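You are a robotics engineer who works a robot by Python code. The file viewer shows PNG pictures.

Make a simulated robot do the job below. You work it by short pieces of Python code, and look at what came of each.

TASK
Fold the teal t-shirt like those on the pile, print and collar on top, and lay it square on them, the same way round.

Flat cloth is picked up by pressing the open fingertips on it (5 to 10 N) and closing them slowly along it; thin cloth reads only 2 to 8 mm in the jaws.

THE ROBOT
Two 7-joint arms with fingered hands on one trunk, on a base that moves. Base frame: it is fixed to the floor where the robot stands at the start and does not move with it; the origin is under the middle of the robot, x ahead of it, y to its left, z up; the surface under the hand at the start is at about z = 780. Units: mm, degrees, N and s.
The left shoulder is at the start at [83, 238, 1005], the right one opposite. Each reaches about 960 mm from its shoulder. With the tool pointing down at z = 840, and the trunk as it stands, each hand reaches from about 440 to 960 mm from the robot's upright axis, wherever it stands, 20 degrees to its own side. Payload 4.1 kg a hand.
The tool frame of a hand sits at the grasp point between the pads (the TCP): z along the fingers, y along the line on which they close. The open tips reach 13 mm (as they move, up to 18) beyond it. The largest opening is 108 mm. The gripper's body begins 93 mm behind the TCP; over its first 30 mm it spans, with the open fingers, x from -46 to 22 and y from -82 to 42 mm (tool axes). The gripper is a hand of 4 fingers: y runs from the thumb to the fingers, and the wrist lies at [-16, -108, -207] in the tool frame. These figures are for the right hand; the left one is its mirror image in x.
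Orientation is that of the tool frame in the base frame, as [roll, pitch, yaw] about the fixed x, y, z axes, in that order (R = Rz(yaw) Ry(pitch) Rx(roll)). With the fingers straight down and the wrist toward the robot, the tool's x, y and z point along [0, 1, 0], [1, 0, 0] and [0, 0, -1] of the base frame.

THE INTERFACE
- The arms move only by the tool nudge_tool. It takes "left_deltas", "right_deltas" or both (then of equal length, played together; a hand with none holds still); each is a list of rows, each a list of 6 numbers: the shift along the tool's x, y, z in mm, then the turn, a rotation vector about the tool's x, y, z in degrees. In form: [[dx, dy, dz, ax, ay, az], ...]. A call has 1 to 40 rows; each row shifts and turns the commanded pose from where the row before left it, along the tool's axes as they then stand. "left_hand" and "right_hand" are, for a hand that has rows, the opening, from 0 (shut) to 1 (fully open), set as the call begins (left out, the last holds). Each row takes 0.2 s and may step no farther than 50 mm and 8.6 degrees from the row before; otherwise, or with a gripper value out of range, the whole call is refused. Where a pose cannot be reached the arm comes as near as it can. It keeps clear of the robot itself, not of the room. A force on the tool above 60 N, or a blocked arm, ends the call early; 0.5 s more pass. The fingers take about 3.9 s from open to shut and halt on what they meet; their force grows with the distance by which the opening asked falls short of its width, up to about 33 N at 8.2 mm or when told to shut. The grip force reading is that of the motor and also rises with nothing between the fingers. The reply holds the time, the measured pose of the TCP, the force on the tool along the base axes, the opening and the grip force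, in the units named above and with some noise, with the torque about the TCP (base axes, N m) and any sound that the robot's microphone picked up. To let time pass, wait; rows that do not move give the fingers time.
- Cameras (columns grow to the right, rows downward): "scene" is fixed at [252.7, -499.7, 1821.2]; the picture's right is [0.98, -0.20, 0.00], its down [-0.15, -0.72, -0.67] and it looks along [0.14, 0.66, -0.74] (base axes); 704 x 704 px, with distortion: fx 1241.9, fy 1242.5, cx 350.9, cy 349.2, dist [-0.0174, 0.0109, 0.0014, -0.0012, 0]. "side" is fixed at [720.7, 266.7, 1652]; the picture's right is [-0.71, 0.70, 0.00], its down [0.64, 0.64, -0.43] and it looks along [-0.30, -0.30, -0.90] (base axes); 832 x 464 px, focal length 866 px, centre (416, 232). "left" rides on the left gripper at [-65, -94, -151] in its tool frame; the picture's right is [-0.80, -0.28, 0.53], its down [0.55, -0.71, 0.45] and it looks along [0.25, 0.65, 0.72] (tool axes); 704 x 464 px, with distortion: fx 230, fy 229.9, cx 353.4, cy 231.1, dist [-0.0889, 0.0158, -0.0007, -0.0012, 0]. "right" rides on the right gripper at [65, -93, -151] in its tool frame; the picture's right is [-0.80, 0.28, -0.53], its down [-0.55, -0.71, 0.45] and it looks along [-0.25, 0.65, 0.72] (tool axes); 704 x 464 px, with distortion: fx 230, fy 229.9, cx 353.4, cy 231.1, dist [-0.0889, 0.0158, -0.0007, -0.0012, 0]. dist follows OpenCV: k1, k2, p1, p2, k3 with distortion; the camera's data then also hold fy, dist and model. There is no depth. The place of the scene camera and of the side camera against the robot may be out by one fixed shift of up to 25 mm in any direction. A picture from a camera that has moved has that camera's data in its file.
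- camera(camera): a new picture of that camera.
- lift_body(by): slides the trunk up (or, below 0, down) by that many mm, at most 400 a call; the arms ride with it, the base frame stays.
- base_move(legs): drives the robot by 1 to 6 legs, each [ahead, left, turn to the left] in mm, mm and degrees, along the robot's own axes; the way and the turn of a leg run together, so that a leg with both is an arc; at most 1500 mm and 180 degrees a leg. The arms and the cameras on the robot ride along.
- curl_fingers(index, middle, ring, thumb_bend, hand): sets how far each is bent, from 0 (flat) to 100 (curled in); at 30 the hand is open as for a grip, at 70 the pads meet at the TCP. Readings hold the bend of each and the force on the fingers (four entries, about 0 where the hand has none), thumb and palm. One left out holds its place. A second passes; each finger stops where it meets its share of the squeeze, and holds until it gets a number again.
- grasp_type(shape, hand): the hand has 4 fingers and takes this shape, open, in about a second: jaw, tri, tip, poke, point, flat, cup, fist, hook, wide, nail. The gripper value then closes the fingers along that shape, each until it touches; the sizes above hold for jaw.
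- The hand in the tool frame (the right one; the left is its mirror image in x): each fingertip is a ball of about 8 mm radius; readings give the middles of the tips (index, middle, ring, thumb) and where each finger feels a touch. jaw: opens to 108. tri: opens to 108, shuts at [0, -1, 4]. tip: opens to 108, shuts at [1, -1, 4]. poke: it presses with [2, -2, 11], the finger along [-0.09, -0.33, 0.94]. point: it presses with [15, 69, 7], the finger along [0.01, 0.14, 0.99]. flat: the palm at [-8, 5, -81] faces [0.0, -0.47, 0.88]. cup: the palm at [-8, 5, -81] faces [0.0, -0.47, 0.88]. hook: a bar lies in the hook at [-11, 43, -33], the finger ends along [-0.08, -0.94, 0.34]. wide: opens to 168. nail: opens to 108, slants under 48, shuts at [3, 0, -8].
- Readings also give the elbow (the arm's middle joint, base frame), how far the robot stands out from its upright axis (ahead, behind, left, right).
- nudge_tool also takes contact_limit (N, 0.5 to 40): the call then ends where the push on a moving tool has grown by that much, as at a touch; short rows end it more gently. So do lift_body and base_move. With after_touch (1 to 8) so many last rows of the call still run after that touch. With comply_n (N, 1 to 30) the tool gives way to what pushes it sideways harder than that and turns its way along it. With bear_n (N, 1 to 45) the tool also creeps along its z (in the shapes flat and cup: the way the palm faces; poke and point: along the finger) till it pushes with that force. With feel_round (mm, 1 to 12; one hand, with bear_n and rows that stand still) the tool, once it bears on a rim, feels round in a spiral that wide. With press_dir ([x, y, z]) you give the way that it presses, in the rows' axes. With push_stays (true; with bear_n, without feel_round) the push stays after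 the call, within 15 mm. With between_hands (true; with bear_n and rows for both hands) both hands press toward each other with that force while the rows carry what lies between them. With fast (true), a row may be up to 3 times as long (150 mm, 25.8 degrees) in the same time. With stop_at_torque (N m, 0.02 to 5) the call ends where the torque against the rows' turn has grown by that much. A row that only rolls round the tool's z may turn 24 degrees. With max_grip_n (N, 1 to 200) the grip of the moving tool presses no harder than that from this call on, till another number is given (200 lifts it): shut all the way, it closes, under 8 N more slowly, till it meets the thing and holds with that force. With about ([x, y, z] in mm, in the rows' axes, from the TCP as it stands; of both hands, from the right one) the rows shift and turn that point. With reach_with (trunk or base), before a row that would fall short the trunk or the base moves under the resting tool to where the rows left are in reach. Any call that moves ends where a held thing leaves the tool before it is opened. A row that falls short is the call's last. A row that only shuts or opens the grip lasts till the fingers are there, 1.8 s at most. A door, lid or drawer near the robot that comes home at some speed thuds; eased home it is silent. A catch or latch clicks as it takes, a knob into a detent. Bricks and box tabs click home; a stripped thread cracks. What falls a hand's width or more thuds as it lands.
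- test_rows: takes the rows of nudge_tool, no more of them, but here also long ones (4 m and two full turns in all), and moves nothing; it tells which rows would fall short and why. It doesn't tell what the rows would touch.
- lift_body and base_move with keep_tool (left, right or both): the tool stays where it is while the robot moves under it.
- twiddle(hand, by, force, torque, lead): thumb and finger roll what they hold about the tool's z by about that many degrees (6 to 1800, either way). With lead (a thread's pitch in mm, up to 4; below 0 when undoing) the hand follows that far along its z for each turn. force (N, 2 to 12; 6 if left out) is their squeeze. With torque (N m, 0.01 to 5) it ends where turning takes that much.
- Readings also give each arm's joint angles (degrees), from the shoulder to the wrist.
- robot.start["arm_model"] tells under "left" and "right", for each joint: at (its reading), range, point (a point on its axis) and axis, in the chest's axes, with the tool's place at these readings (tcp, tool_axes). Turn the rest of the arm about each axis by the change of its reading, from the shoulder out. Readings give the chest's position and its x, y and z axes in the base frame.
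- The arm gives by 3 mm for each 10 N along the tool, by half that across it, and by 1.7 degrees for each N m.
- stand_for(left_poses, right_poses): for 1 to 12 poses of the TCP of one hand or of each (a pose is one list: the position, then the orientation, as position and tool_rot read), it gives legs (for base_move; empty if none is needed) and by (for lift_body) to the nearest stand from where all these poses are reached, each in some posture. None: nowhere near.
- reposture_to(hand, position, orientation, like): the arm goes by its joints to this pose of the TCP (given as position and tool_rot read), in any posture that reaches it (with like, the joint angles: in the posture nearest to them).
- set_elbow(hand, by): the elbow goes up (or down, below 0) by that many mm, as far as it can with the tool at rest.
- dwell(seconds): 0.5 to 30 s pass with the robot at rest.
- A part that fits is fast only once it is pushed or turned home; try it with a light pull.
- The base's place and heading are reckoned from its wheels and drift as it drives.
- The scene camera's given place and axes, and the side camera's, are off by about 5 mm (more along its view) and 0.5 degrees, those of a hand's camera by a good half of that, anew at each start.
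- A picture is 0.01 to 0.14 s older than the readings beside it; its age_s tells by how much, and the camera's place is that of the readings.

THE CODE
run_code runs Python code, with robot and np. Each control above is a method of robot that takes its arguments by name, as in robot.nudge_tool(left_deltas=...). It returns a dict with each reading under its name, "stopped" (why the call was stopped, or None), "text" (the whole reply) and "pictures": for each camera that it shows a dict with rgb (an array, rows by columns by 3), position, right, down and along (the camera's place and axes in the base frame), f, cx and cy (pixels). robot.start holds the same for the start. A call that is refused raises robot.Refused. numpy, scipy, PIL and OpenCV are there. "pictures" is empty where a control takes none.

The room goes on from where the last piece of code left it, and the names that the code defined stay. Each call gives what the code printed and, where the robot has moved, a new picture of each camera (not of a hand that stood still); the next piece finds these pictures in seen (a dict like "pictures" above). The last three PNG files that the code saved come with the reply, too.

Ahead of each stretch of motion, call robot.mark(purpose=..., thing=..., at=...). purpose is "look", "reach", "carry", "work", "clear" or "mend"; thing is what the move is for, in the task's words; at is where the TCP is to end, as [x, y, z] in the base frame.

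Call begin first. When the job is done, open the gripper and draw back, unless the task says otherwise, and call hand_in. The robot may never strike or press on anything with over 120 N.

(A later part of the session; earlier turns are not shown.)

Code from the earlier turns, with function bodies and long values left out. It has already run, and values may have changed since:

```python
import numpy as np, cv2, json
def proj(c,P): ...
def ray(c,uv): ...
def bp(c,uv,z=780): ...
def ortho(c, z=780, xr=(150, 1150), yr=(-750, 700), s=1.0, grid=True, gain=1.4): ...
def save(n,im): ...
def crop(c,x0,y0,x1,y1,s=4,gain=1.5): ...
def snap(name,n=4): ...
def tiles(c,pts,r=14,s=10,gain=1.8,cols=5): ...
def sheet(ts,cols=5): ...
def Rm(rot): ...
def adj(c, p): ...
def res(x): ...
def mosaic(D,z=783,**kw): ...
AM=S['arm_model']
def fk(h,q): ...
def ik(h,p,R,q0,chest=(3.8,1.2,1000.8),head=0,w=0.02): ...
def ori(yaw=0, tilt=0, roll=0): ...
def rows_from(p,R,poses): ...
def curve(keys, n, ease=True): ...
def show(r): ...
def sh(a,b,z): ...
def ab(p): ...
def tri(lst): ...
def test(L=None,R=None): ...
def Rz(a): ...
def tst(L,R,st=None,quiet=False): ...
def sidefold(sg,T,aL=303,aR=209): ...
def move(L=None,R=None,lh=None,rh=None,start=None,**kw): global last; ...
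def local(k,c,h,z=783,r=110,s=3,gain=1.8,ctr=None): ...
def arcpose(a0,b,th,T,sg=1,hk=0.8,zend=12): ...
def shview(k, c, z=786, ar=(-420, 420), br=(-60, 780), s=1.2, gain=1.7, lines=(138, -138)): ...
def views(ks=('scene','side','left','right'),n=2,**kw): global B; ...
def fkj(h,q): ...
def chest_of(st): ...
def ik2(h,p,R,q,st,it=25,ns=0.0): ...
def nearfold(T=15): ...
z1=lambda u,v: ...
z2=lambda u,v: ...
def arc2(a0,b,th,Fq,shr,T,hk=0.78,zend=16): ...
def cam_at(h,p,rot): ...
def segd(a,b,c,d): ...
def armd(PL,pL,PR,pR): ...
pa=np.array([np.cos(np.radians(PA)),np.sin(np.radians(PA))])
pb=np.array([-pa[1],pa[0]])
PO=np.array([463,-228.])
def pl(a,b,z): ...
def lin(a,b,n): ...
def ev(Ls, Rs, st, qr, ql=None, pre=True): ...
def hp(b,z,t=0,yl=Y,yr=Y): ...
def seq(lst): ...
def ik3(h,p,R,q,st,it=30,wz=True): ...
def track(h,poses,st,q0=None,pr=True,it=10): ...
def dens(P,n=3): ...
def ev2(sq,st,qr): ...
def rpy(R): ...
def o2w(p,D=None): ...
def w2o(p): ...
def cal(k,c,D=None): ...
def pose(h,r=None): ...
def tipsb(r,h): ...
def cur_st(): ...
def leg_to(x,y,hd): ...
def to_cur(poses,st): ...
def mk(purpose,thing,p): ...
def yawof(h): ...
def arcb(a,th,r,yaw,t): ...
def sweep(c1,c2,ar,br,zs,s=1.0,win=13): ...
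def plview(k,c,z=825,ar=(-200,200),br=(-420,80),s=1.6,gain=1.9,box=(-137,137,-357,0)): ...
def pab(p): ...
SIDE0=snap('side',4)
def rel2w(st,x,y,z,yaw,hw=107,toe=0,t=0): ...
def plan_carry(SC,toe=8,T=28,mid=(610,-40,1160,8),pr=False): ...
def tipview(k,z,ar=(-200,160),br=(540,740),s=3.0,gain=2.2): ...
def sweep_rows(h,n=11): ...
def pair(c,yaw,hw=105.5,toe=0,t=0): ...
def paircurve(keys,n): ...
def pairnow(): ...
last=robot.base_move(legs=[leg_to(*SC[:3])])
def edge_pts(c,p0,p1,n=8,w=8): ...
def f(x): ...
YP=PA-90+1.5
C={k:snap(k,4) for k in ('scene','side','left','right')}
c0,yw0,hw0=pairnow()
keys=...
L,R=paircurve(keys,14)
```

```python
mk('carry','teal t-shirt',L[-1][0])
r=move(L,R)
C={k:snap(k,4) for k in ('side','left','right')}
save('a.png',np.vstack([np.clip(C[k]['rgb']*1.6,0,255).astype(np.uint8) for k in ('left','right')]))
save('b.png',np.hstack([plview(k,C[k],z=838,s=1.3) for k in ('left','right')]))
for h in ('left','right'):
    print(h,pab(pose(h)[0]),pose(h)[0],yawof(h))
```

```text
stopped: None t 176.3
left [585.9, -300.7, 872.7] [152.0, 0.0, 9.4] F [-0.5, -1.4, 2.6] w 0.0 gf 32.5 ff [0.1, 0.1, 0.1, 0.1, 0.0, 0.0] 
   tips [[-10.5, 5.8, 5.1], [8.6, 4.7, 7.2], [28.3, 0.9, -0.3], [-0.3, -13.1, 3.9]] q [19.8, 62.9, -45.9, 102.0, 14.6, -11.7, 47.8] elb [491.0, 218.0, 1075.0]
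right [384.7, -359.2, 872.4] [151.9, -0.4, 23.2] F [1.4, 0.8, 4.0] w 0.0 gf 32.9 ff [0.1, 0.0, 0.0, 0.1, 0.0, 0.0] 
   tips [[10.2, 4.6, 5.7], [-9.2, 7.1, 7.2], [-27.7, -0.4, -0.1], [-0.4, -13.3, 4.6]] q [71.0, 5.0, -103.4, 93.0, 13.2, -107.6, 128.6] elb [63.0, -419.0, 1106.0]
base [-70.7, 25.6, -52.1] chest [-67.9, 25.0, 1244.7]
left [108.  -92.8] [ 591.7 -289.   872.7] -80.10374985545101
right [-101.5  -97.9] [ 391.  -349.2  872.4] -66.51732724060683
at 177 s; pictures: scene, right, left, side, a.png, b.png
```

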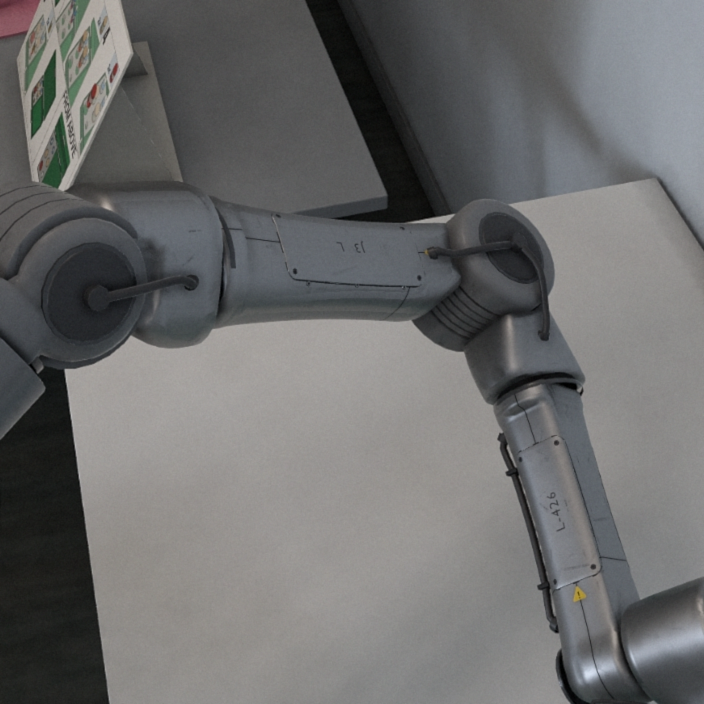

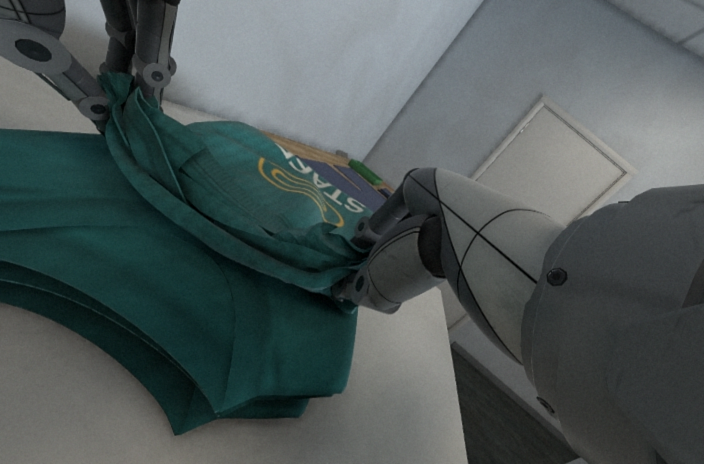

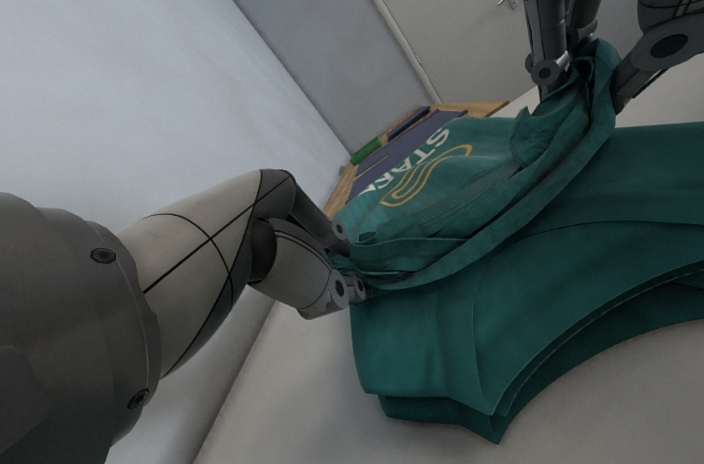

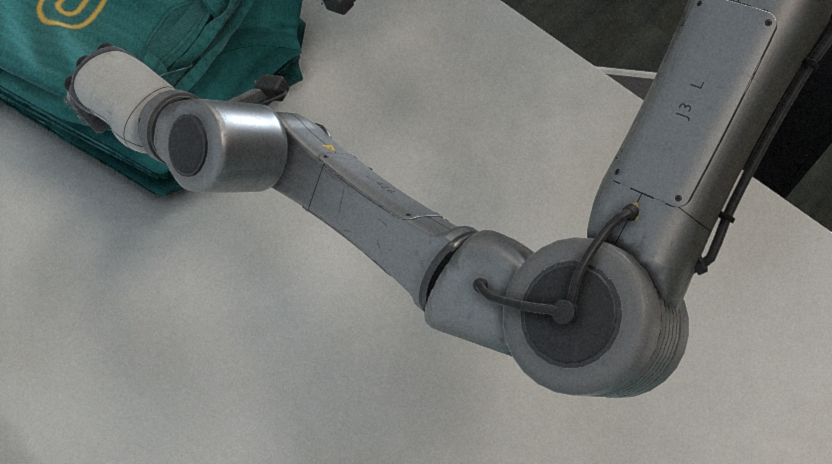

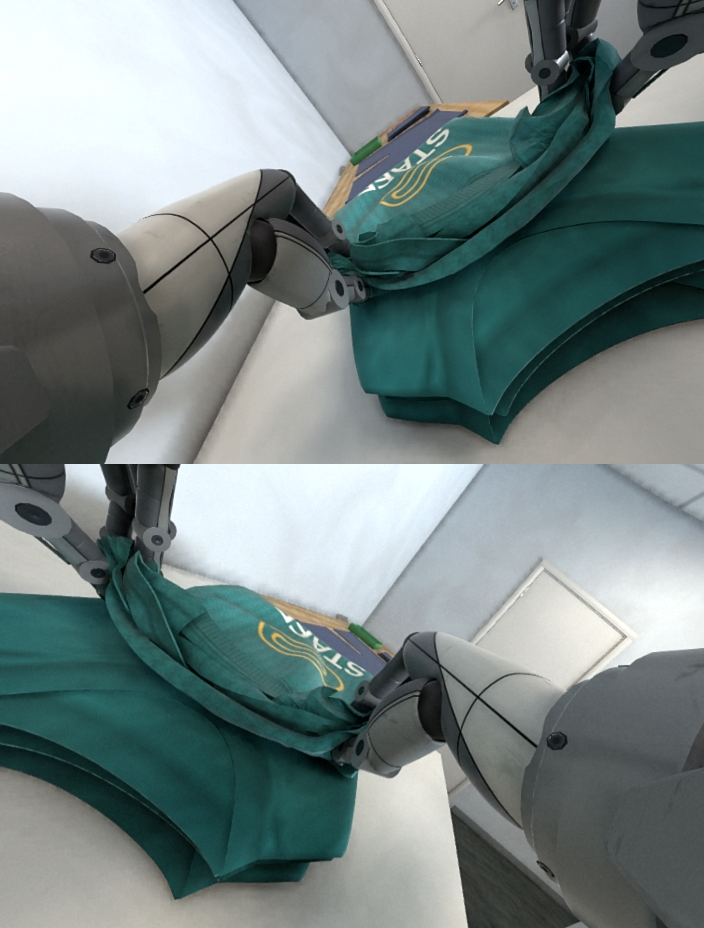

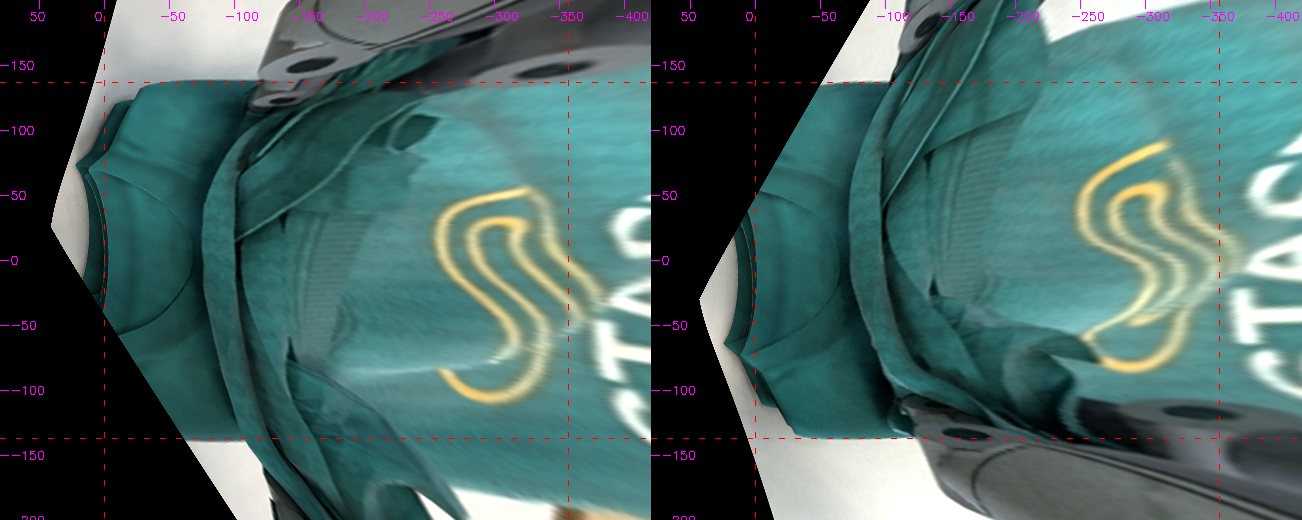

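```python
save('a.png',np.vstack([crop(C['left'],320,20,640,320,3,1.7)]))
save('b.png',np.vstack([crop(C['right'],80,50,400,350,3,1.7)]))
save('c.png',crop(C['side'],0,0,340,220,4,1.8))
for k in ('left','right'): print(k,pab(cal(k,C[k])['position']),cal(k,C[k])['position'])
```

```text
left [56.2 63.6] [ 500.4 -151.8  962.5]
right [-62.5  65.4] [ 385.5 -181.4  963.2]
at 177 s; pictures: a.png, b.png, c.png
```

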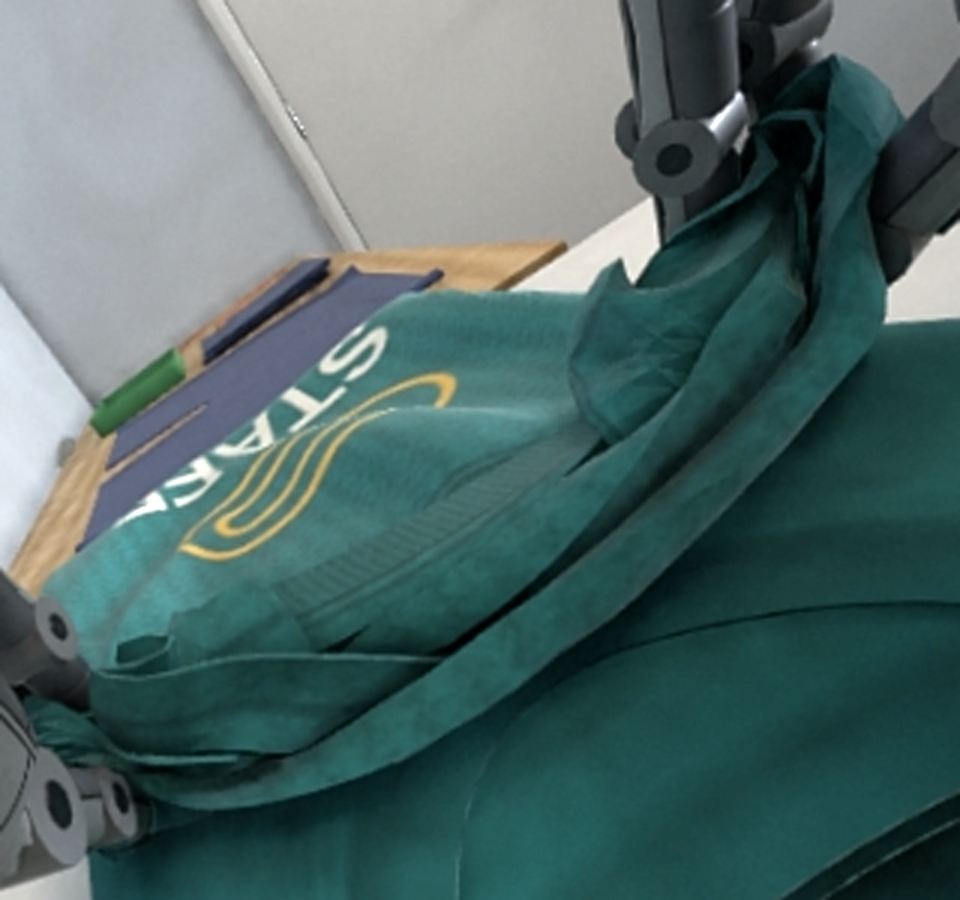

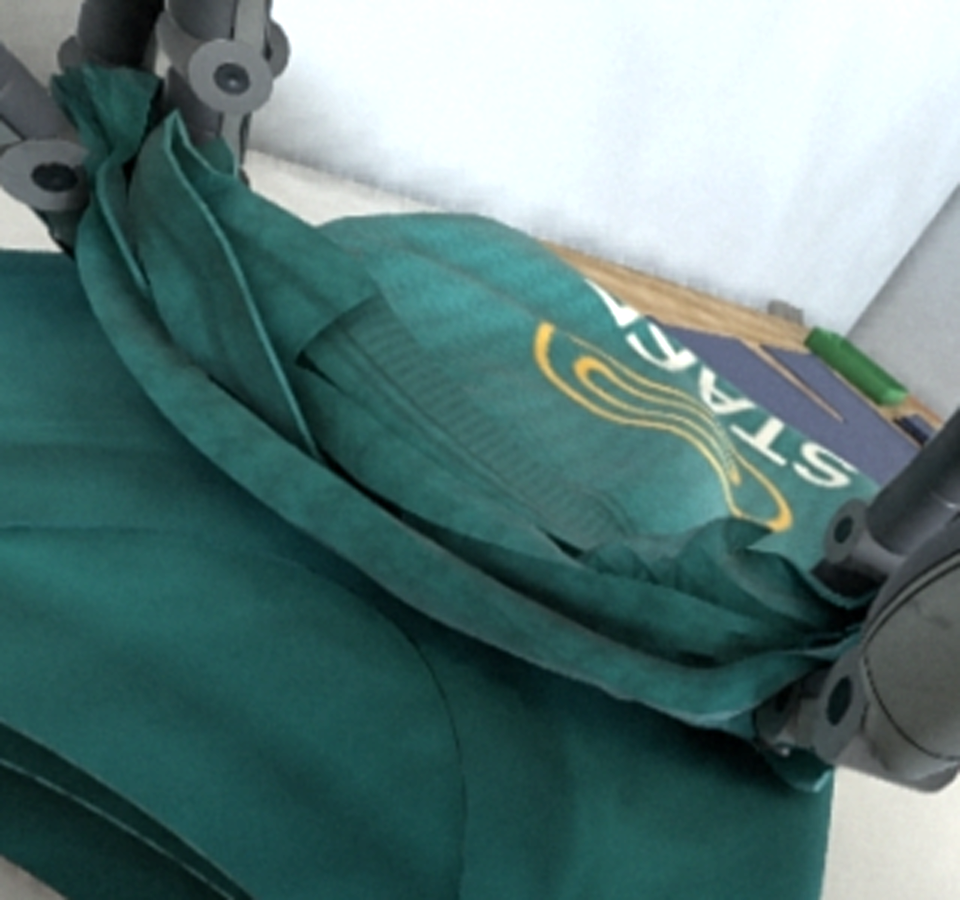

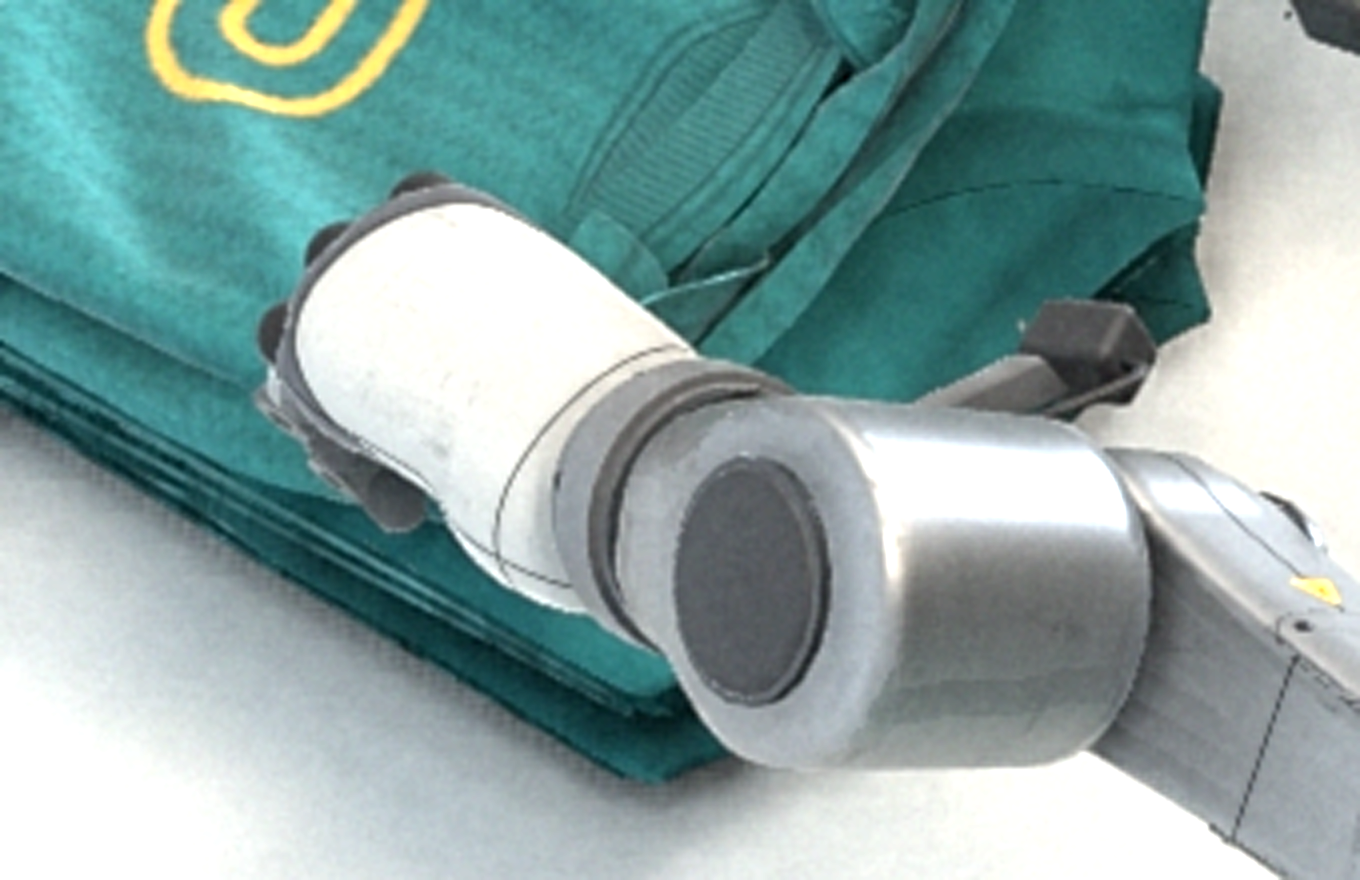

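```python
cl,cr,cs=[cal(k,C[k]) for k in ('left','right','side')]
def LC(x,y): return (320+(x+.5)/3-.5,20+(y+.5)/3-.5)
def RC(x,y): return (80+(x+.5)/3-.5,50+(y+.5)/3-.5)
def SC(x,y): return ((x+.5)/4-.5,(y+.5)/4-.5)
pts={'logoS':(LC(450,378),RC(788,520)),'logoF':(LC(185,548),RC(543,325)),'Sbot':(LC(365,325),RC(852,475)),'Tbar':(LC(325,395),RC(785,462)),'Fend':(LC(120,522),RC(590,282)),
 'hem':(LC(445,660),RC(318,455)),'nk':(LC(570,472),RC(578,552)),'nk2':(LC(345,640),RC(320,375)),'inner':(LC(225,528),RC(580,372))}
for n,(u,v) in pts.items():
    P,e=tri([(cl,np.array(u)),(cr,np.array(v))]);print(n,pab(P).round(),P[2].round(),e)
def sweep2(c1,c2,ar,br,zs,s=1.0,win=13):
    As=np.arange(ar[1],ar[0],-1/s);Bs=np.arange(br[1],br[0],-1/s);Bg,Ag=np.meshgrid(Bs,As);XY=PO+Ag[...,None]*pa+Bg[...,None]*pb
    gs=[cv2.GaussianBlur(c['rgb'].astype(np.float32).mean(2),(0,0),0.7) for c in (c1,c2)];sc=[]
    for z in zs:
        P=np.concatenate([XY,np.full(Ag.shape+(1,),z)],-1);I=[];ok=np.ones(Ag.shape,bool)
        for c,g in zip((c1,c2),gs):
            uv=np.nan_to_num(proj(c,P),nan=-10).clip(-1e4,1e4).astype(np.float32)
            ok&=(uv[...,0]>1)&(uv[...,1]>1)&(uv[...,0]<g.shape[1]-2)&(uv[...,1]<g.shape[0]-2)
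            i=np.log(cv2.remap(g,uv[...,0],uv[...,1],cv2.INTER_LINEAR)+5);I.append(i-cv2.GaussianBlur(i,(0,0),6))
        bl=lambda x:cv2.GaussianBlur(x,(0,0),win/2)
        n=bl(I[0]*I[1])/np.sqrt(bl(I[0]**2)*bl(I[1]**2)+1e-10);sc.append(np.where(ok,n,-1))
    sc=np.array(sc);return np.array(zs)[sc.argmax(0)],sc.max(0),As,Bs
Hh,Sc,As,Bs=sweep2(cl,cr,(-140,140),(-330,10),np.arange(810,930,1.5))
print('     '+' '.join('%4d'%b for b in Bs[::20]))
for i in range(0,len(As),20): print('%4d '%As[i]+' '.join(('%4d'%Hh[i,j] if Sc[i,j]>0.7 else '   .') for j in range(0,len(Bs),20)))
save('a.png',np.hstack([plview('side',C['side'],z=850,s=1.6,br=(-320,80)),plview('side',SIDE0,z=828,s=1.6,br=(-320,80))]))
```

```text
logoS [ -80. -230.] 859.0 [array([-0.5, -0.7]), array([-0.5,  0.7])]
logoF [  54. -223.] 868.0 [array([0.6, 0.8]), array([ 0.6, -0.8])]
Sbot [ -99. -330.] 874.0 [array([0.9, 1.2]), array([ 0.8, -1.1])]
Tbar [ -64. -338.] 853.0 [array([0.8, 1.2]), array([ 0.8, -1.1])]
Fend [  73. -294.] 878.0 [array([0.4, 0.5]), array([ 0.4, -0.5])]
hem [ 23. -69.] 861.0 [array([0.2, 0.3]), array([ 0.2, -0.2])]
nk [-34. -95.] 866.0 [array([0.6, 0.8]), array([ 0.6, -0.7])]
nk2 [ 37. -81.] 872.0 [array([1. , 1.4]), array([ 1.1, -1.3])]
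inner [  34. -235.] 858.0 [array([1.4, 1.8]), array([ 1.2, -1.8])]
       10  -10  -30  -50  -70  -90 -110 -130 -150 -170 -190 -210 -230 -250 -270 -290 -310
 140    .    .    .    .  837  837    .    .    .    .  859  814  816  847  858  831  831
 120    .    .    .    .    .    .    .    .    .    .  859  814  874    .    .    .  865
 100    .    .    .    .    .    .    .    .    .    .    .    .    .    .    .    .  862
  80    .    .    .  831    .    .    .    .    .    .    .    .    .    .    .    .    .
  60    .    .    .  864    .    .    .    .    .    .    .  864    .    .    .    .  849
  40    .    .  810  862    .    .    .    .    .    .  862  862    .    .  885  865  873
  20    .    .  823  826    .    .    .    .    .    .    .    .    .    .    .    .  864
   0  817    .  822    .  823    .  822  810    .    .    .  874  874    .  898  859  864
 -20    .  847  826    .  834  840  834    .    .    .    .  864    .    .    .    .  859
 -40    .    .    .    .  840  853    .  871  868    .    .    .    .    .    .    .  864
 -60    .    .    .  834  855    .    .    .    .    .    .    .  864    .    .    .  864
 -80    .    .    .    .  858    .    .    .    .    .    .    .  856    .    .    .  834
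-100    .    .    .    .    .    .    .    .    .    .    .    .    .  862  864    .    .
-120    .    .    .    .    .    .    .    .    .    .    .    .  861    .    .    .    .
at 177 s; pictures: a.png
```

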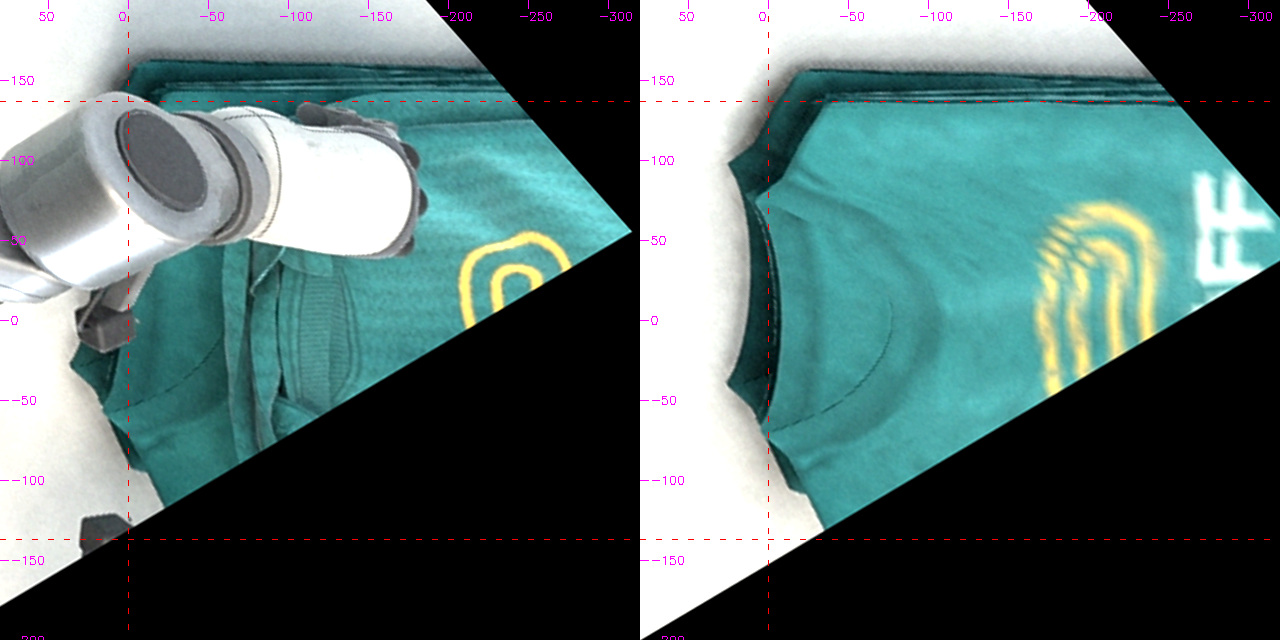

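```python
c0,yw0,hw0=pairnow()
keys=[[*c0,yw0,hw0,7,28],[*pl(3,-73,870),YP,105.5,7,28]]
L,R=paircurve(keys,5)
t=tst(L,R)
if 'every' in t:
    mk('carry','teal t-shirt',L[-1][0])
    r=move(L,R)
    C={k:snap(k,4) for k in ('side','left','right')}
    save('a.png',np.vstack([crop(C['left'],320,20,640,320,3,1.7)]))
    save('b.png',np.vstack([crop(C['right'],80,50,400,350,3,1.7)]))
    save('c.png',np.hstack([plview('side',C['side'],z=862,s=1.6,br=(-320,80)),plview('side',SIDE0,z=828,s=1.6,br=(-320,80))]))
```

```text
None every row is in reach
stopped: None t 178.0
left [580.3, -279.3, 869.9] [152.0, 0.2, 9.0] F [0.6, -2.7, 2.2] w 0.0 gf 32.2 ff [0.0, 0.0, 0.1, 0.1, 0.1, 0.1] 
   tips [[-10.5, 5.8, 5.1], [8.6, 4.7, 7.2], [28.3, 0.9, -0.3], [-0.3, -13.1, 3.9]] q [16.1, 64.3, -43.8, 104.0, 13.7, -10.5, 47.8] elb [484.0, 238.0, 1076.0]
right [378.0, -337.9, 869.9] [152.0, 0.1, 23.2] F [1.8, -0.7, 3.9] w 0.0 gf 33.8 ff [0.0, 0.1, 0.1, 0.1, 0.0, 0.0] 
   tips [[10.2, 4.6, 5.7], [-9.2, 7.1, 7.2], [-27.7, -0.4, -0.1], [-0.4, -13.3, 4.6]] q [70.0, 3.2, -103.3, 93.8, 13.0, -110.4, 128.6] elb [66.0, -409.0, 1097.0]
base [-70.7, 25.6, -52.1] chest [-68.1, 25.1, 1244.7]
at 182 s; pictures: scene, right, left, side, a.png, b.png, c.png
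```

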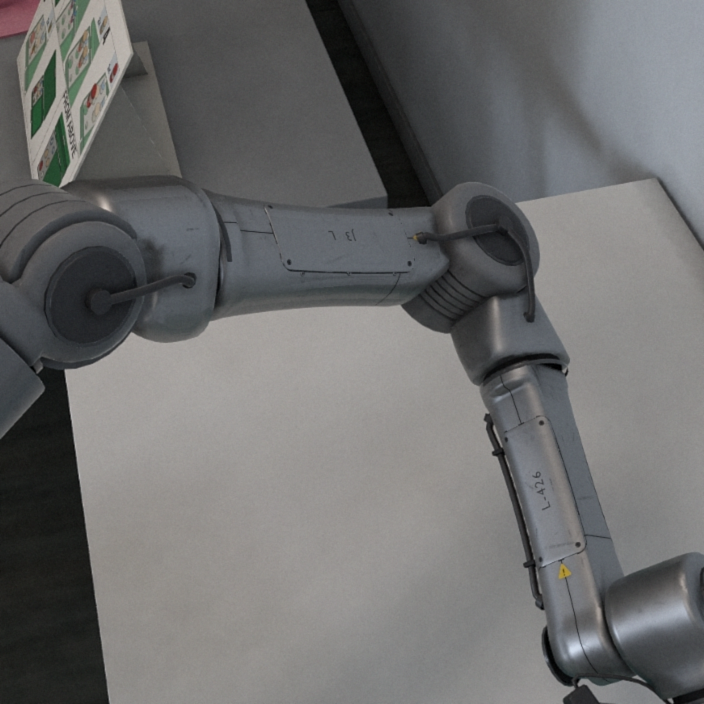

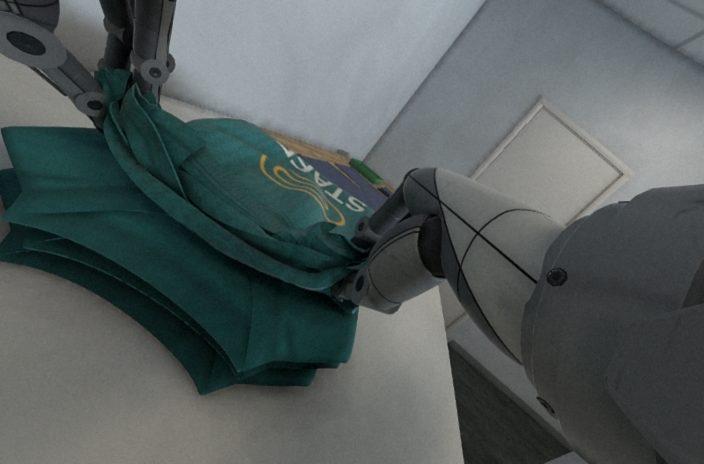

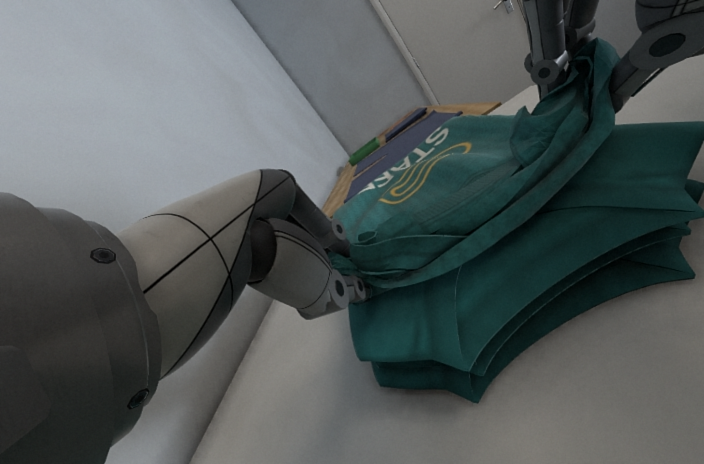

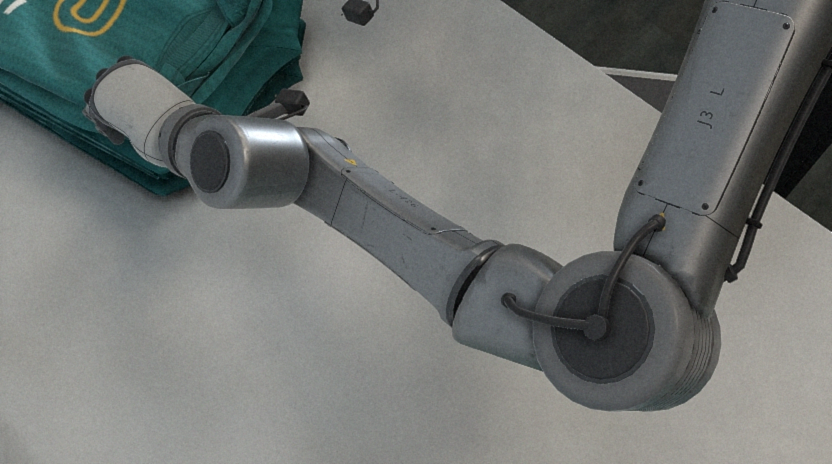

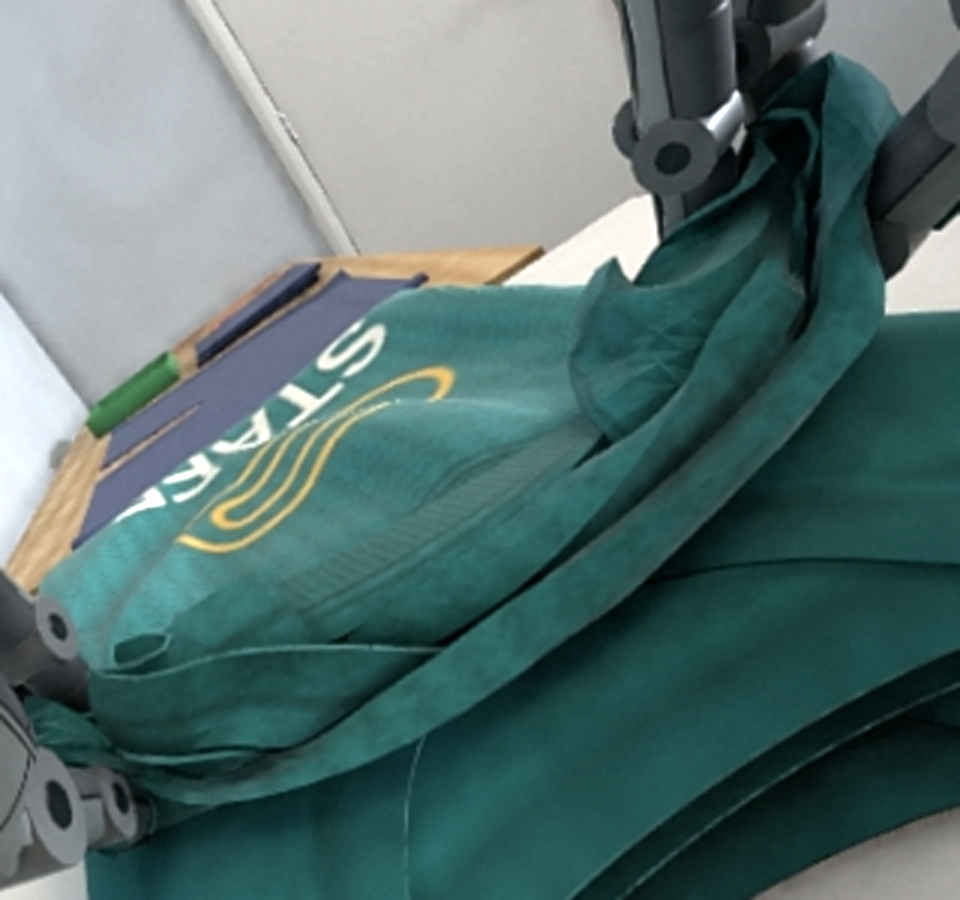

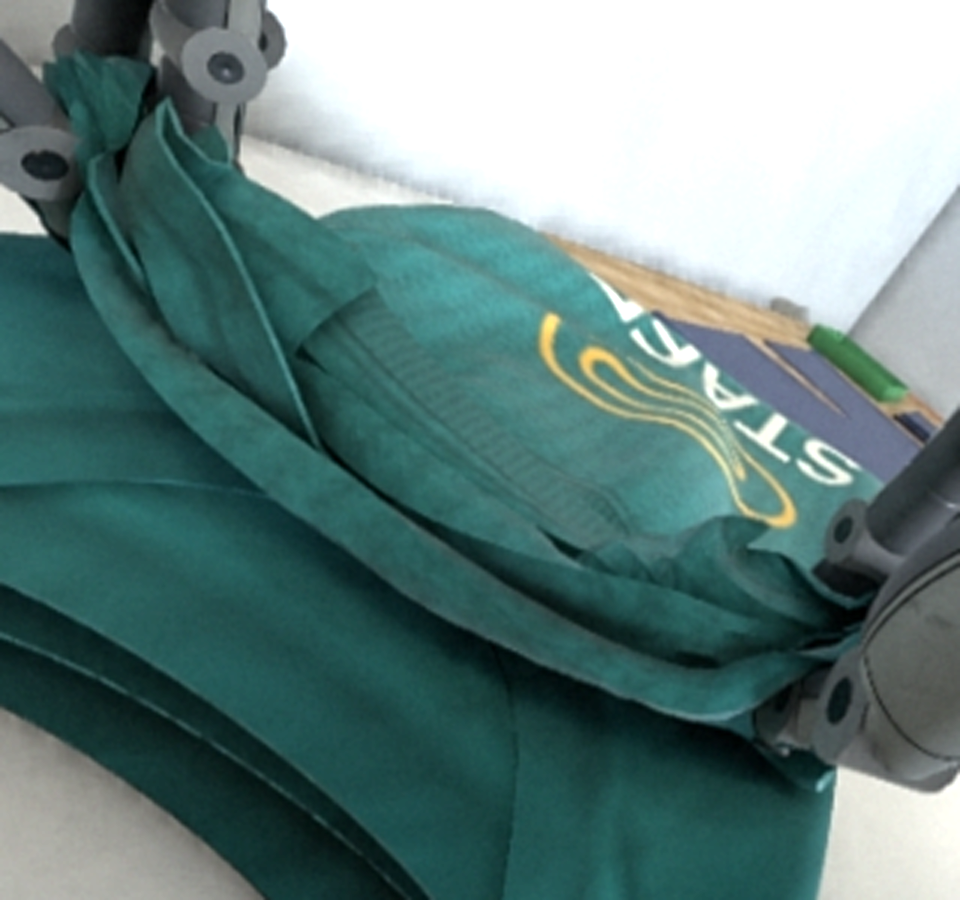

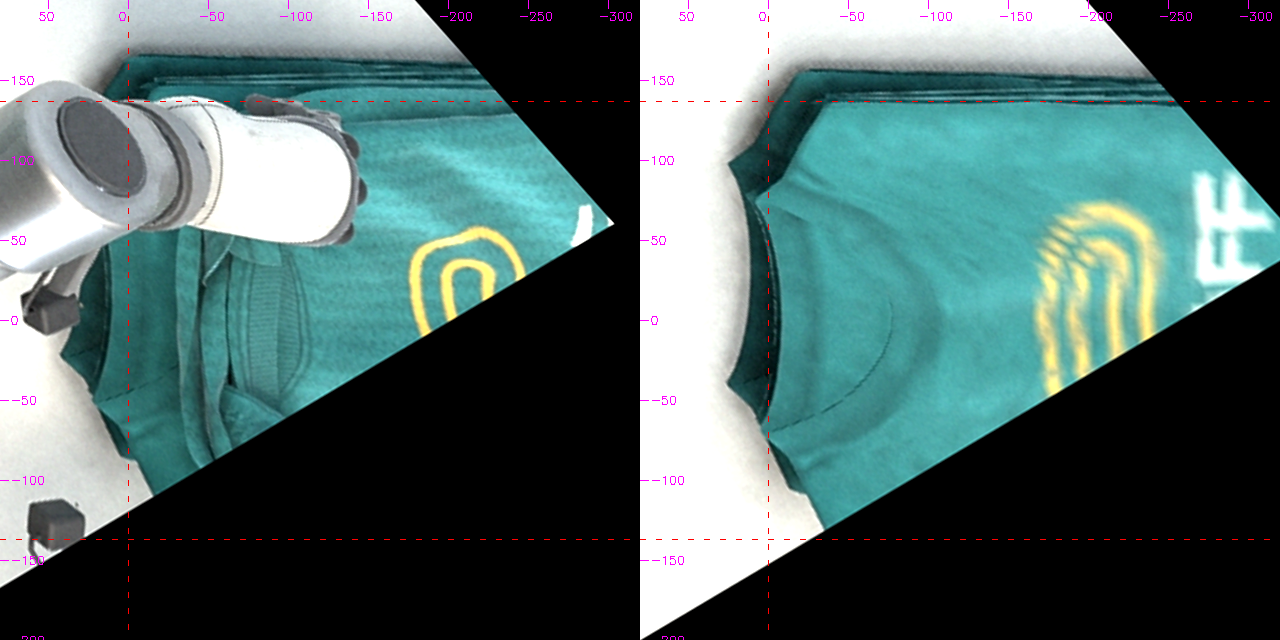

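```python
def fpose(F,yaw,t,yf):
    R=ori(yaw,t);return (F-R@np.array([0,yf,4.5]),R)
F0={h:pose(h)[0]+pose(h)[1]@np.array([0,6,4.5]) for h in ('left','right')}
Y0={h:yawof(h) for h in F0}
print({h:(pab(F0[h]).round(),F0[h][2].round()) for h in F0},Y0)
def release(t1,op=0.8,n=16,dz=0,db=0,yaws=None):
    out={}
    for h in F0:
        P=[]
        for i in range(1,n+1):
            u=i/n;yf=min(6+13.8*0.2*i,8+54*op)
            s=0.5*u+0.5*(0.5-0.5*np.cos(np.pi*u))
            yw=Y0[h]+((yaws[h]-Y0[h])*s if yaws else 0)
            P.append(fpose(F0[h]+np.array([0,0,dz*u])+pb*db*u,yw,28+(t1-28)*s,yf))
        out[h]=P
    return out
for t1 in (5,-5,-12):
    RL=release(t1)
    BR={h:[(RL[h][-1][0]+pb*d+np.array([0,0,-6.]),RL[h][-1][1]) for d in (30,60,90,110)] for h in RL}
    print(t1);tst(RL['left']+BR['left'],RL['right']+BR['right'])
    for h in RL: _=track(h,[RL[h][7],RL[h][-1],BR[h][-1]],cur_st())
print(AM['right']['_rg'])
```

```text
{'left': (array([107., -78.]), np.float64(869.0)), 'right': (array([-101.,  -83.]), np.float64(869.0))} {'left': np.float64(-80.39740830718355), 'right': np.float64(-66.25057895454309)}
Traceback (most recent call last):
  File "code74", line 18, in <module>
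    RL=release(t1)
  File "code74", line 14, in release
    P.append(fpose(F0[h]+np.array([0,0,dz*u])+pb*db*u,yw,28+(t1-28)*s,yf))
                   ~~~~~~~~~~~~~~~~~~~~~~~~~~^~~~~~~~
ValueError: operands could not be broadcast together with shapes (3,) (2,)
at 182 s; pictures: none, as the robot has not moved
```

```python
pb3=np.r_[pb,0];pa3=np.r_[pa,0]
def release(t1,op=0.8,n=16,dz=0,db=0,yaws=None):
    out={}
    for h in F0:
        P=[]
        for i in range(1,n+1):
            u=i/n;yf=min(6+13.8*0.2*i,8+54*op)
            s=0.5*u+0.5*(0.5-0.5*np.cos(np.pi*u))
            yw=Y0[h]+((yaws[h]-Y0[h])*s if yaws else 0)
            P.append(fpose(F0[h]+np.array([0,0,dz*u])+pb3*db*u,yw,28+(t1-28)*s,yf))
        out[h]=P
    return out
for t1 in (5,-5,-12):
    RL=release(t1)
    BR={h:[(RL[h][-1][0]+pb3*d+np.array([0,0,-6.]),RL[h][-1][1]) for d in (30,60,90,110)] for h in RL}
    print(t1);tst(RL['left']+BR['left'],RL['right']+BR['right'])
    for h in RL: _=track(h,[RL[h][7],RL[h][-1],BR[h][-1]],cur_st())
print(AM['right']['_rg'])
```

```text
5
None every row is in reach
   l [ 582. -247.  865.] [ 27.  72. -58. 108.  24. -18.  48.] err 0 mg 36 elb [ 519.  235. 1139.]
   l [ 579. -225.  869.] [ 40.  78. -71. 113.  40. -26.  42.] err 0 mg 31 elb [ 538.  215. 1197.]
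   l [ 550. -119.  863.] [ 21.  89. -62. 122.  24. -18.  52.] err 0 mg 22 elb [ 506.  301. 1227.]
   r [ 376. -309.  865.] [  75.    5. -102.   99.   27. -105.  133.] err 0 mg 10 elb [  85. -417. 1129.]
   r [ 367. -289.  869.] [  83.    7. -103.  104.   42.  -96.  138.] err 0 mg 19 elb [  96. -427. 1183.]
   r [ 338. -183.  863.] [  87.   -4. -105.  107.   50. -101.  151.] err 0 mg 14 elb [ 141. -362. 1190.]
-5
None every row is in reach
   l [ 582. -247.  868.] [ 34.  74. -65. 110.  32. -21.  46.] err 0 mg 34 elb [ 531.  219. 1165.]
   l [ 579. -226.  878.] [ 52.  77. -77. 113.  57. -36.  34.] err 0 mg 31 elb [ 549.  182. 1222.]
   l [ 550. -120.  872.] [ 40.  90. -77. 125.  45. -29.  40.] err 0 mg 19 elb [ 524.  268. 1256.]
   r [ 376. -309.  868.] [  75.    7. -100.  100.   31. -102.  132.] err 0 mg 13 elb [  81. -426. 1138.]
   r [ 367. -289.  878.] [ 82.  11. -97. 103.  49. -90. 131.] err 0 mg 25 elb [  82. -445. 1188.]
   r [ 338. -183.  872.] [  88.    1. -101.  109.   55.  -94.  147.] err 0 mg 21 elb [ 129. -388. 1205.]
-12
None every row is in reach
   l [ 582. -247.  869.] [ 39.  75. -69. 110.  38. -24.  43.] err 0 mg 34 elb [ 538.  207. 1179.]
   l [ 579. -227.  884.] [ 57.  75. -79. 111.  66. -44.  29.] err 0 mg 33 elb [ 554.  157. 1231.]
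   l [ 550. -121.  878.] [ 48.  88. -80. 125.  57. -37.  34.] err 0 mg 19 elb [ 532.  246. 1263.]
   r [ 376. -309.  869.] [  76.    8.  -98.  101.   34. -100.  130.] err 0 mg 15 elb [  78. -431. 1142.]
   r [ 368. -291.  884.] [ 81.  13. -92. 102.  55. -88. 125.] err 0 mg 27 elb [  71. -455. 1185.]
   r [ 339. -185.  878.] [ 87.   4. -98. 109.  59. -89. 142.] err 0 mg 26 elb [ 118. -406. 1207.]
[[ -66.  170.]
 [ -23.  147.]
 [-147.  147.]
 [   2.  144.]
 [-164.  164.]
 [-115.  115.]
 [-172.  172.]]
at 182 s; pictures: scene, side
```

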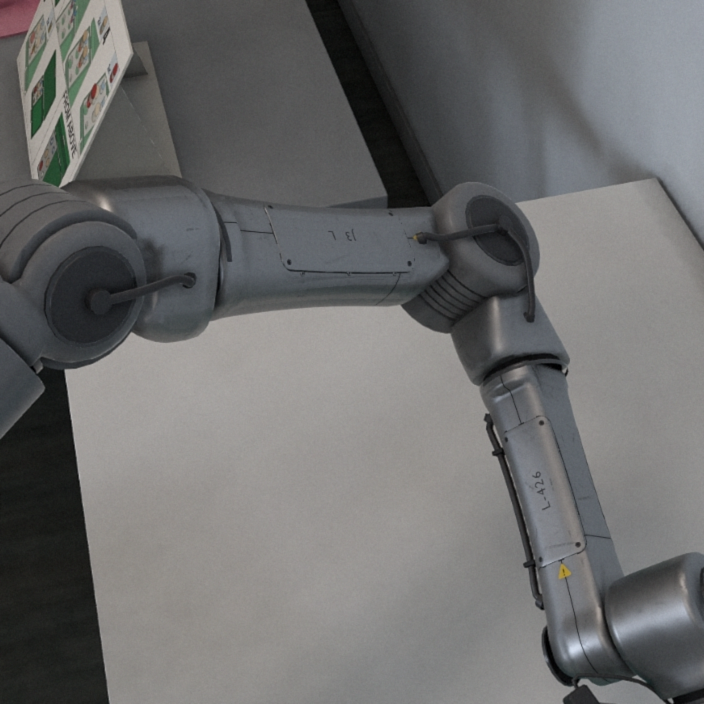

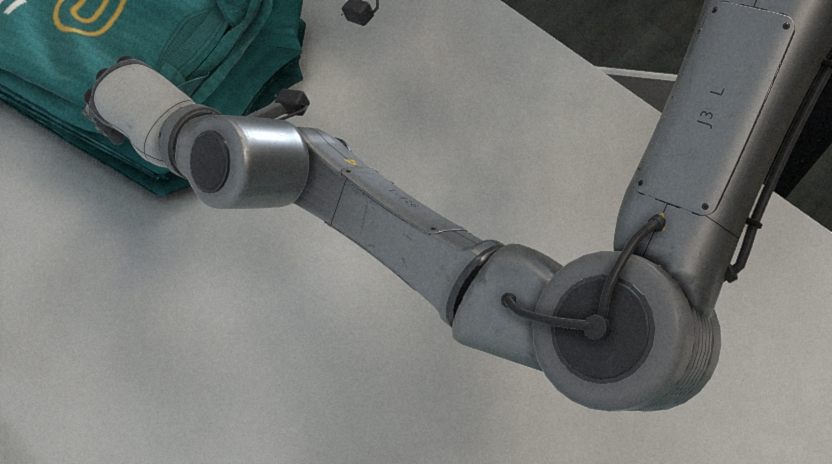

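```python
RL=release(-3,op=0.8,n=16,dz=-2,db=4)
t=tst(RL['left'],RL['right'])
if 'every' in t:
    mk('clear','teal t-shirt',RL['left'][-1][0])
    r=move(RL['left'],RL['right'],0.8,0.8)
    C={k:snap(k,4) for k in ('side','left','right')}
    save('a.png',np.vstack([np.clip(C[k]['rgb']*1.7,0,255).astype(np.uint8) for k in ('left','right')]))
    save('b.png',np.hstack([plview(k,C[k],z=858,s=1.3) for k in ('left','right')]))
    save('c.png',crop(C['side'],0,0,340,220,4,1.8))
    for h in ('left','right'): print(h,[(pab(t).round(),round(t[2])) for t in tipsb(last,h)])
```

```text
None every row is in reach
stopped: None t 185.5
left [573.8, -232.7, 874.2] [-176.9, -0.4, 9.4] F [-0.7, -1.8, -0.4] w 84.0 gf 0.0 ff [0.1, 0.1, 0.0, 0.0, 0.0, 0.0] 
   tips [[-8.2, 51.1, 4.3], [10.7, 50.4, 3.4], [27.6, 51.6, 0.6], [5.7, -50.4, 1.4]] q [52.5, 78.7, -80.8, 113.7, 51.4, -32.1, 38.2] elb [544.0, 179.0, 1229.0]
right [359.8, -296.0, 873.9] [-177.2, 0.0, 23.1] F [-0.2, -0.5, -1.2] w 83.3 gf 0.1 ff [0.1, 0.0, 0.1, 0.1, 0.1, 0.0] 
   tips [[9.8, 51.5, 4.0], [-10.3, 50.8, 3.5], [-28.7, 52.3, 0.8], [-6.2, -51.2, 2.5]] q [70.5, 8.8, -88.2, 102.4, 37.6, -101.4, 122.9] elb [50.0, -439.0, 1114.0]
base [-70.7, 25.6, -52.1] chest [-67.6, 24.9, 1244.5]
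left [(array([101., -74.]), 867), (array([120., -75.]), 868), (array([136., -78.]), 871), (array([124.,  26.]), 876)]
right [(array([-92., -80.]), 867), (array([-112.,  -82.]), 868), (array([-130.,  -86.]), 871), (array([-123.,   19.]), 874)]
at 186 s; pictures: scene, right, left, side, a.png, b.png, c.png
```

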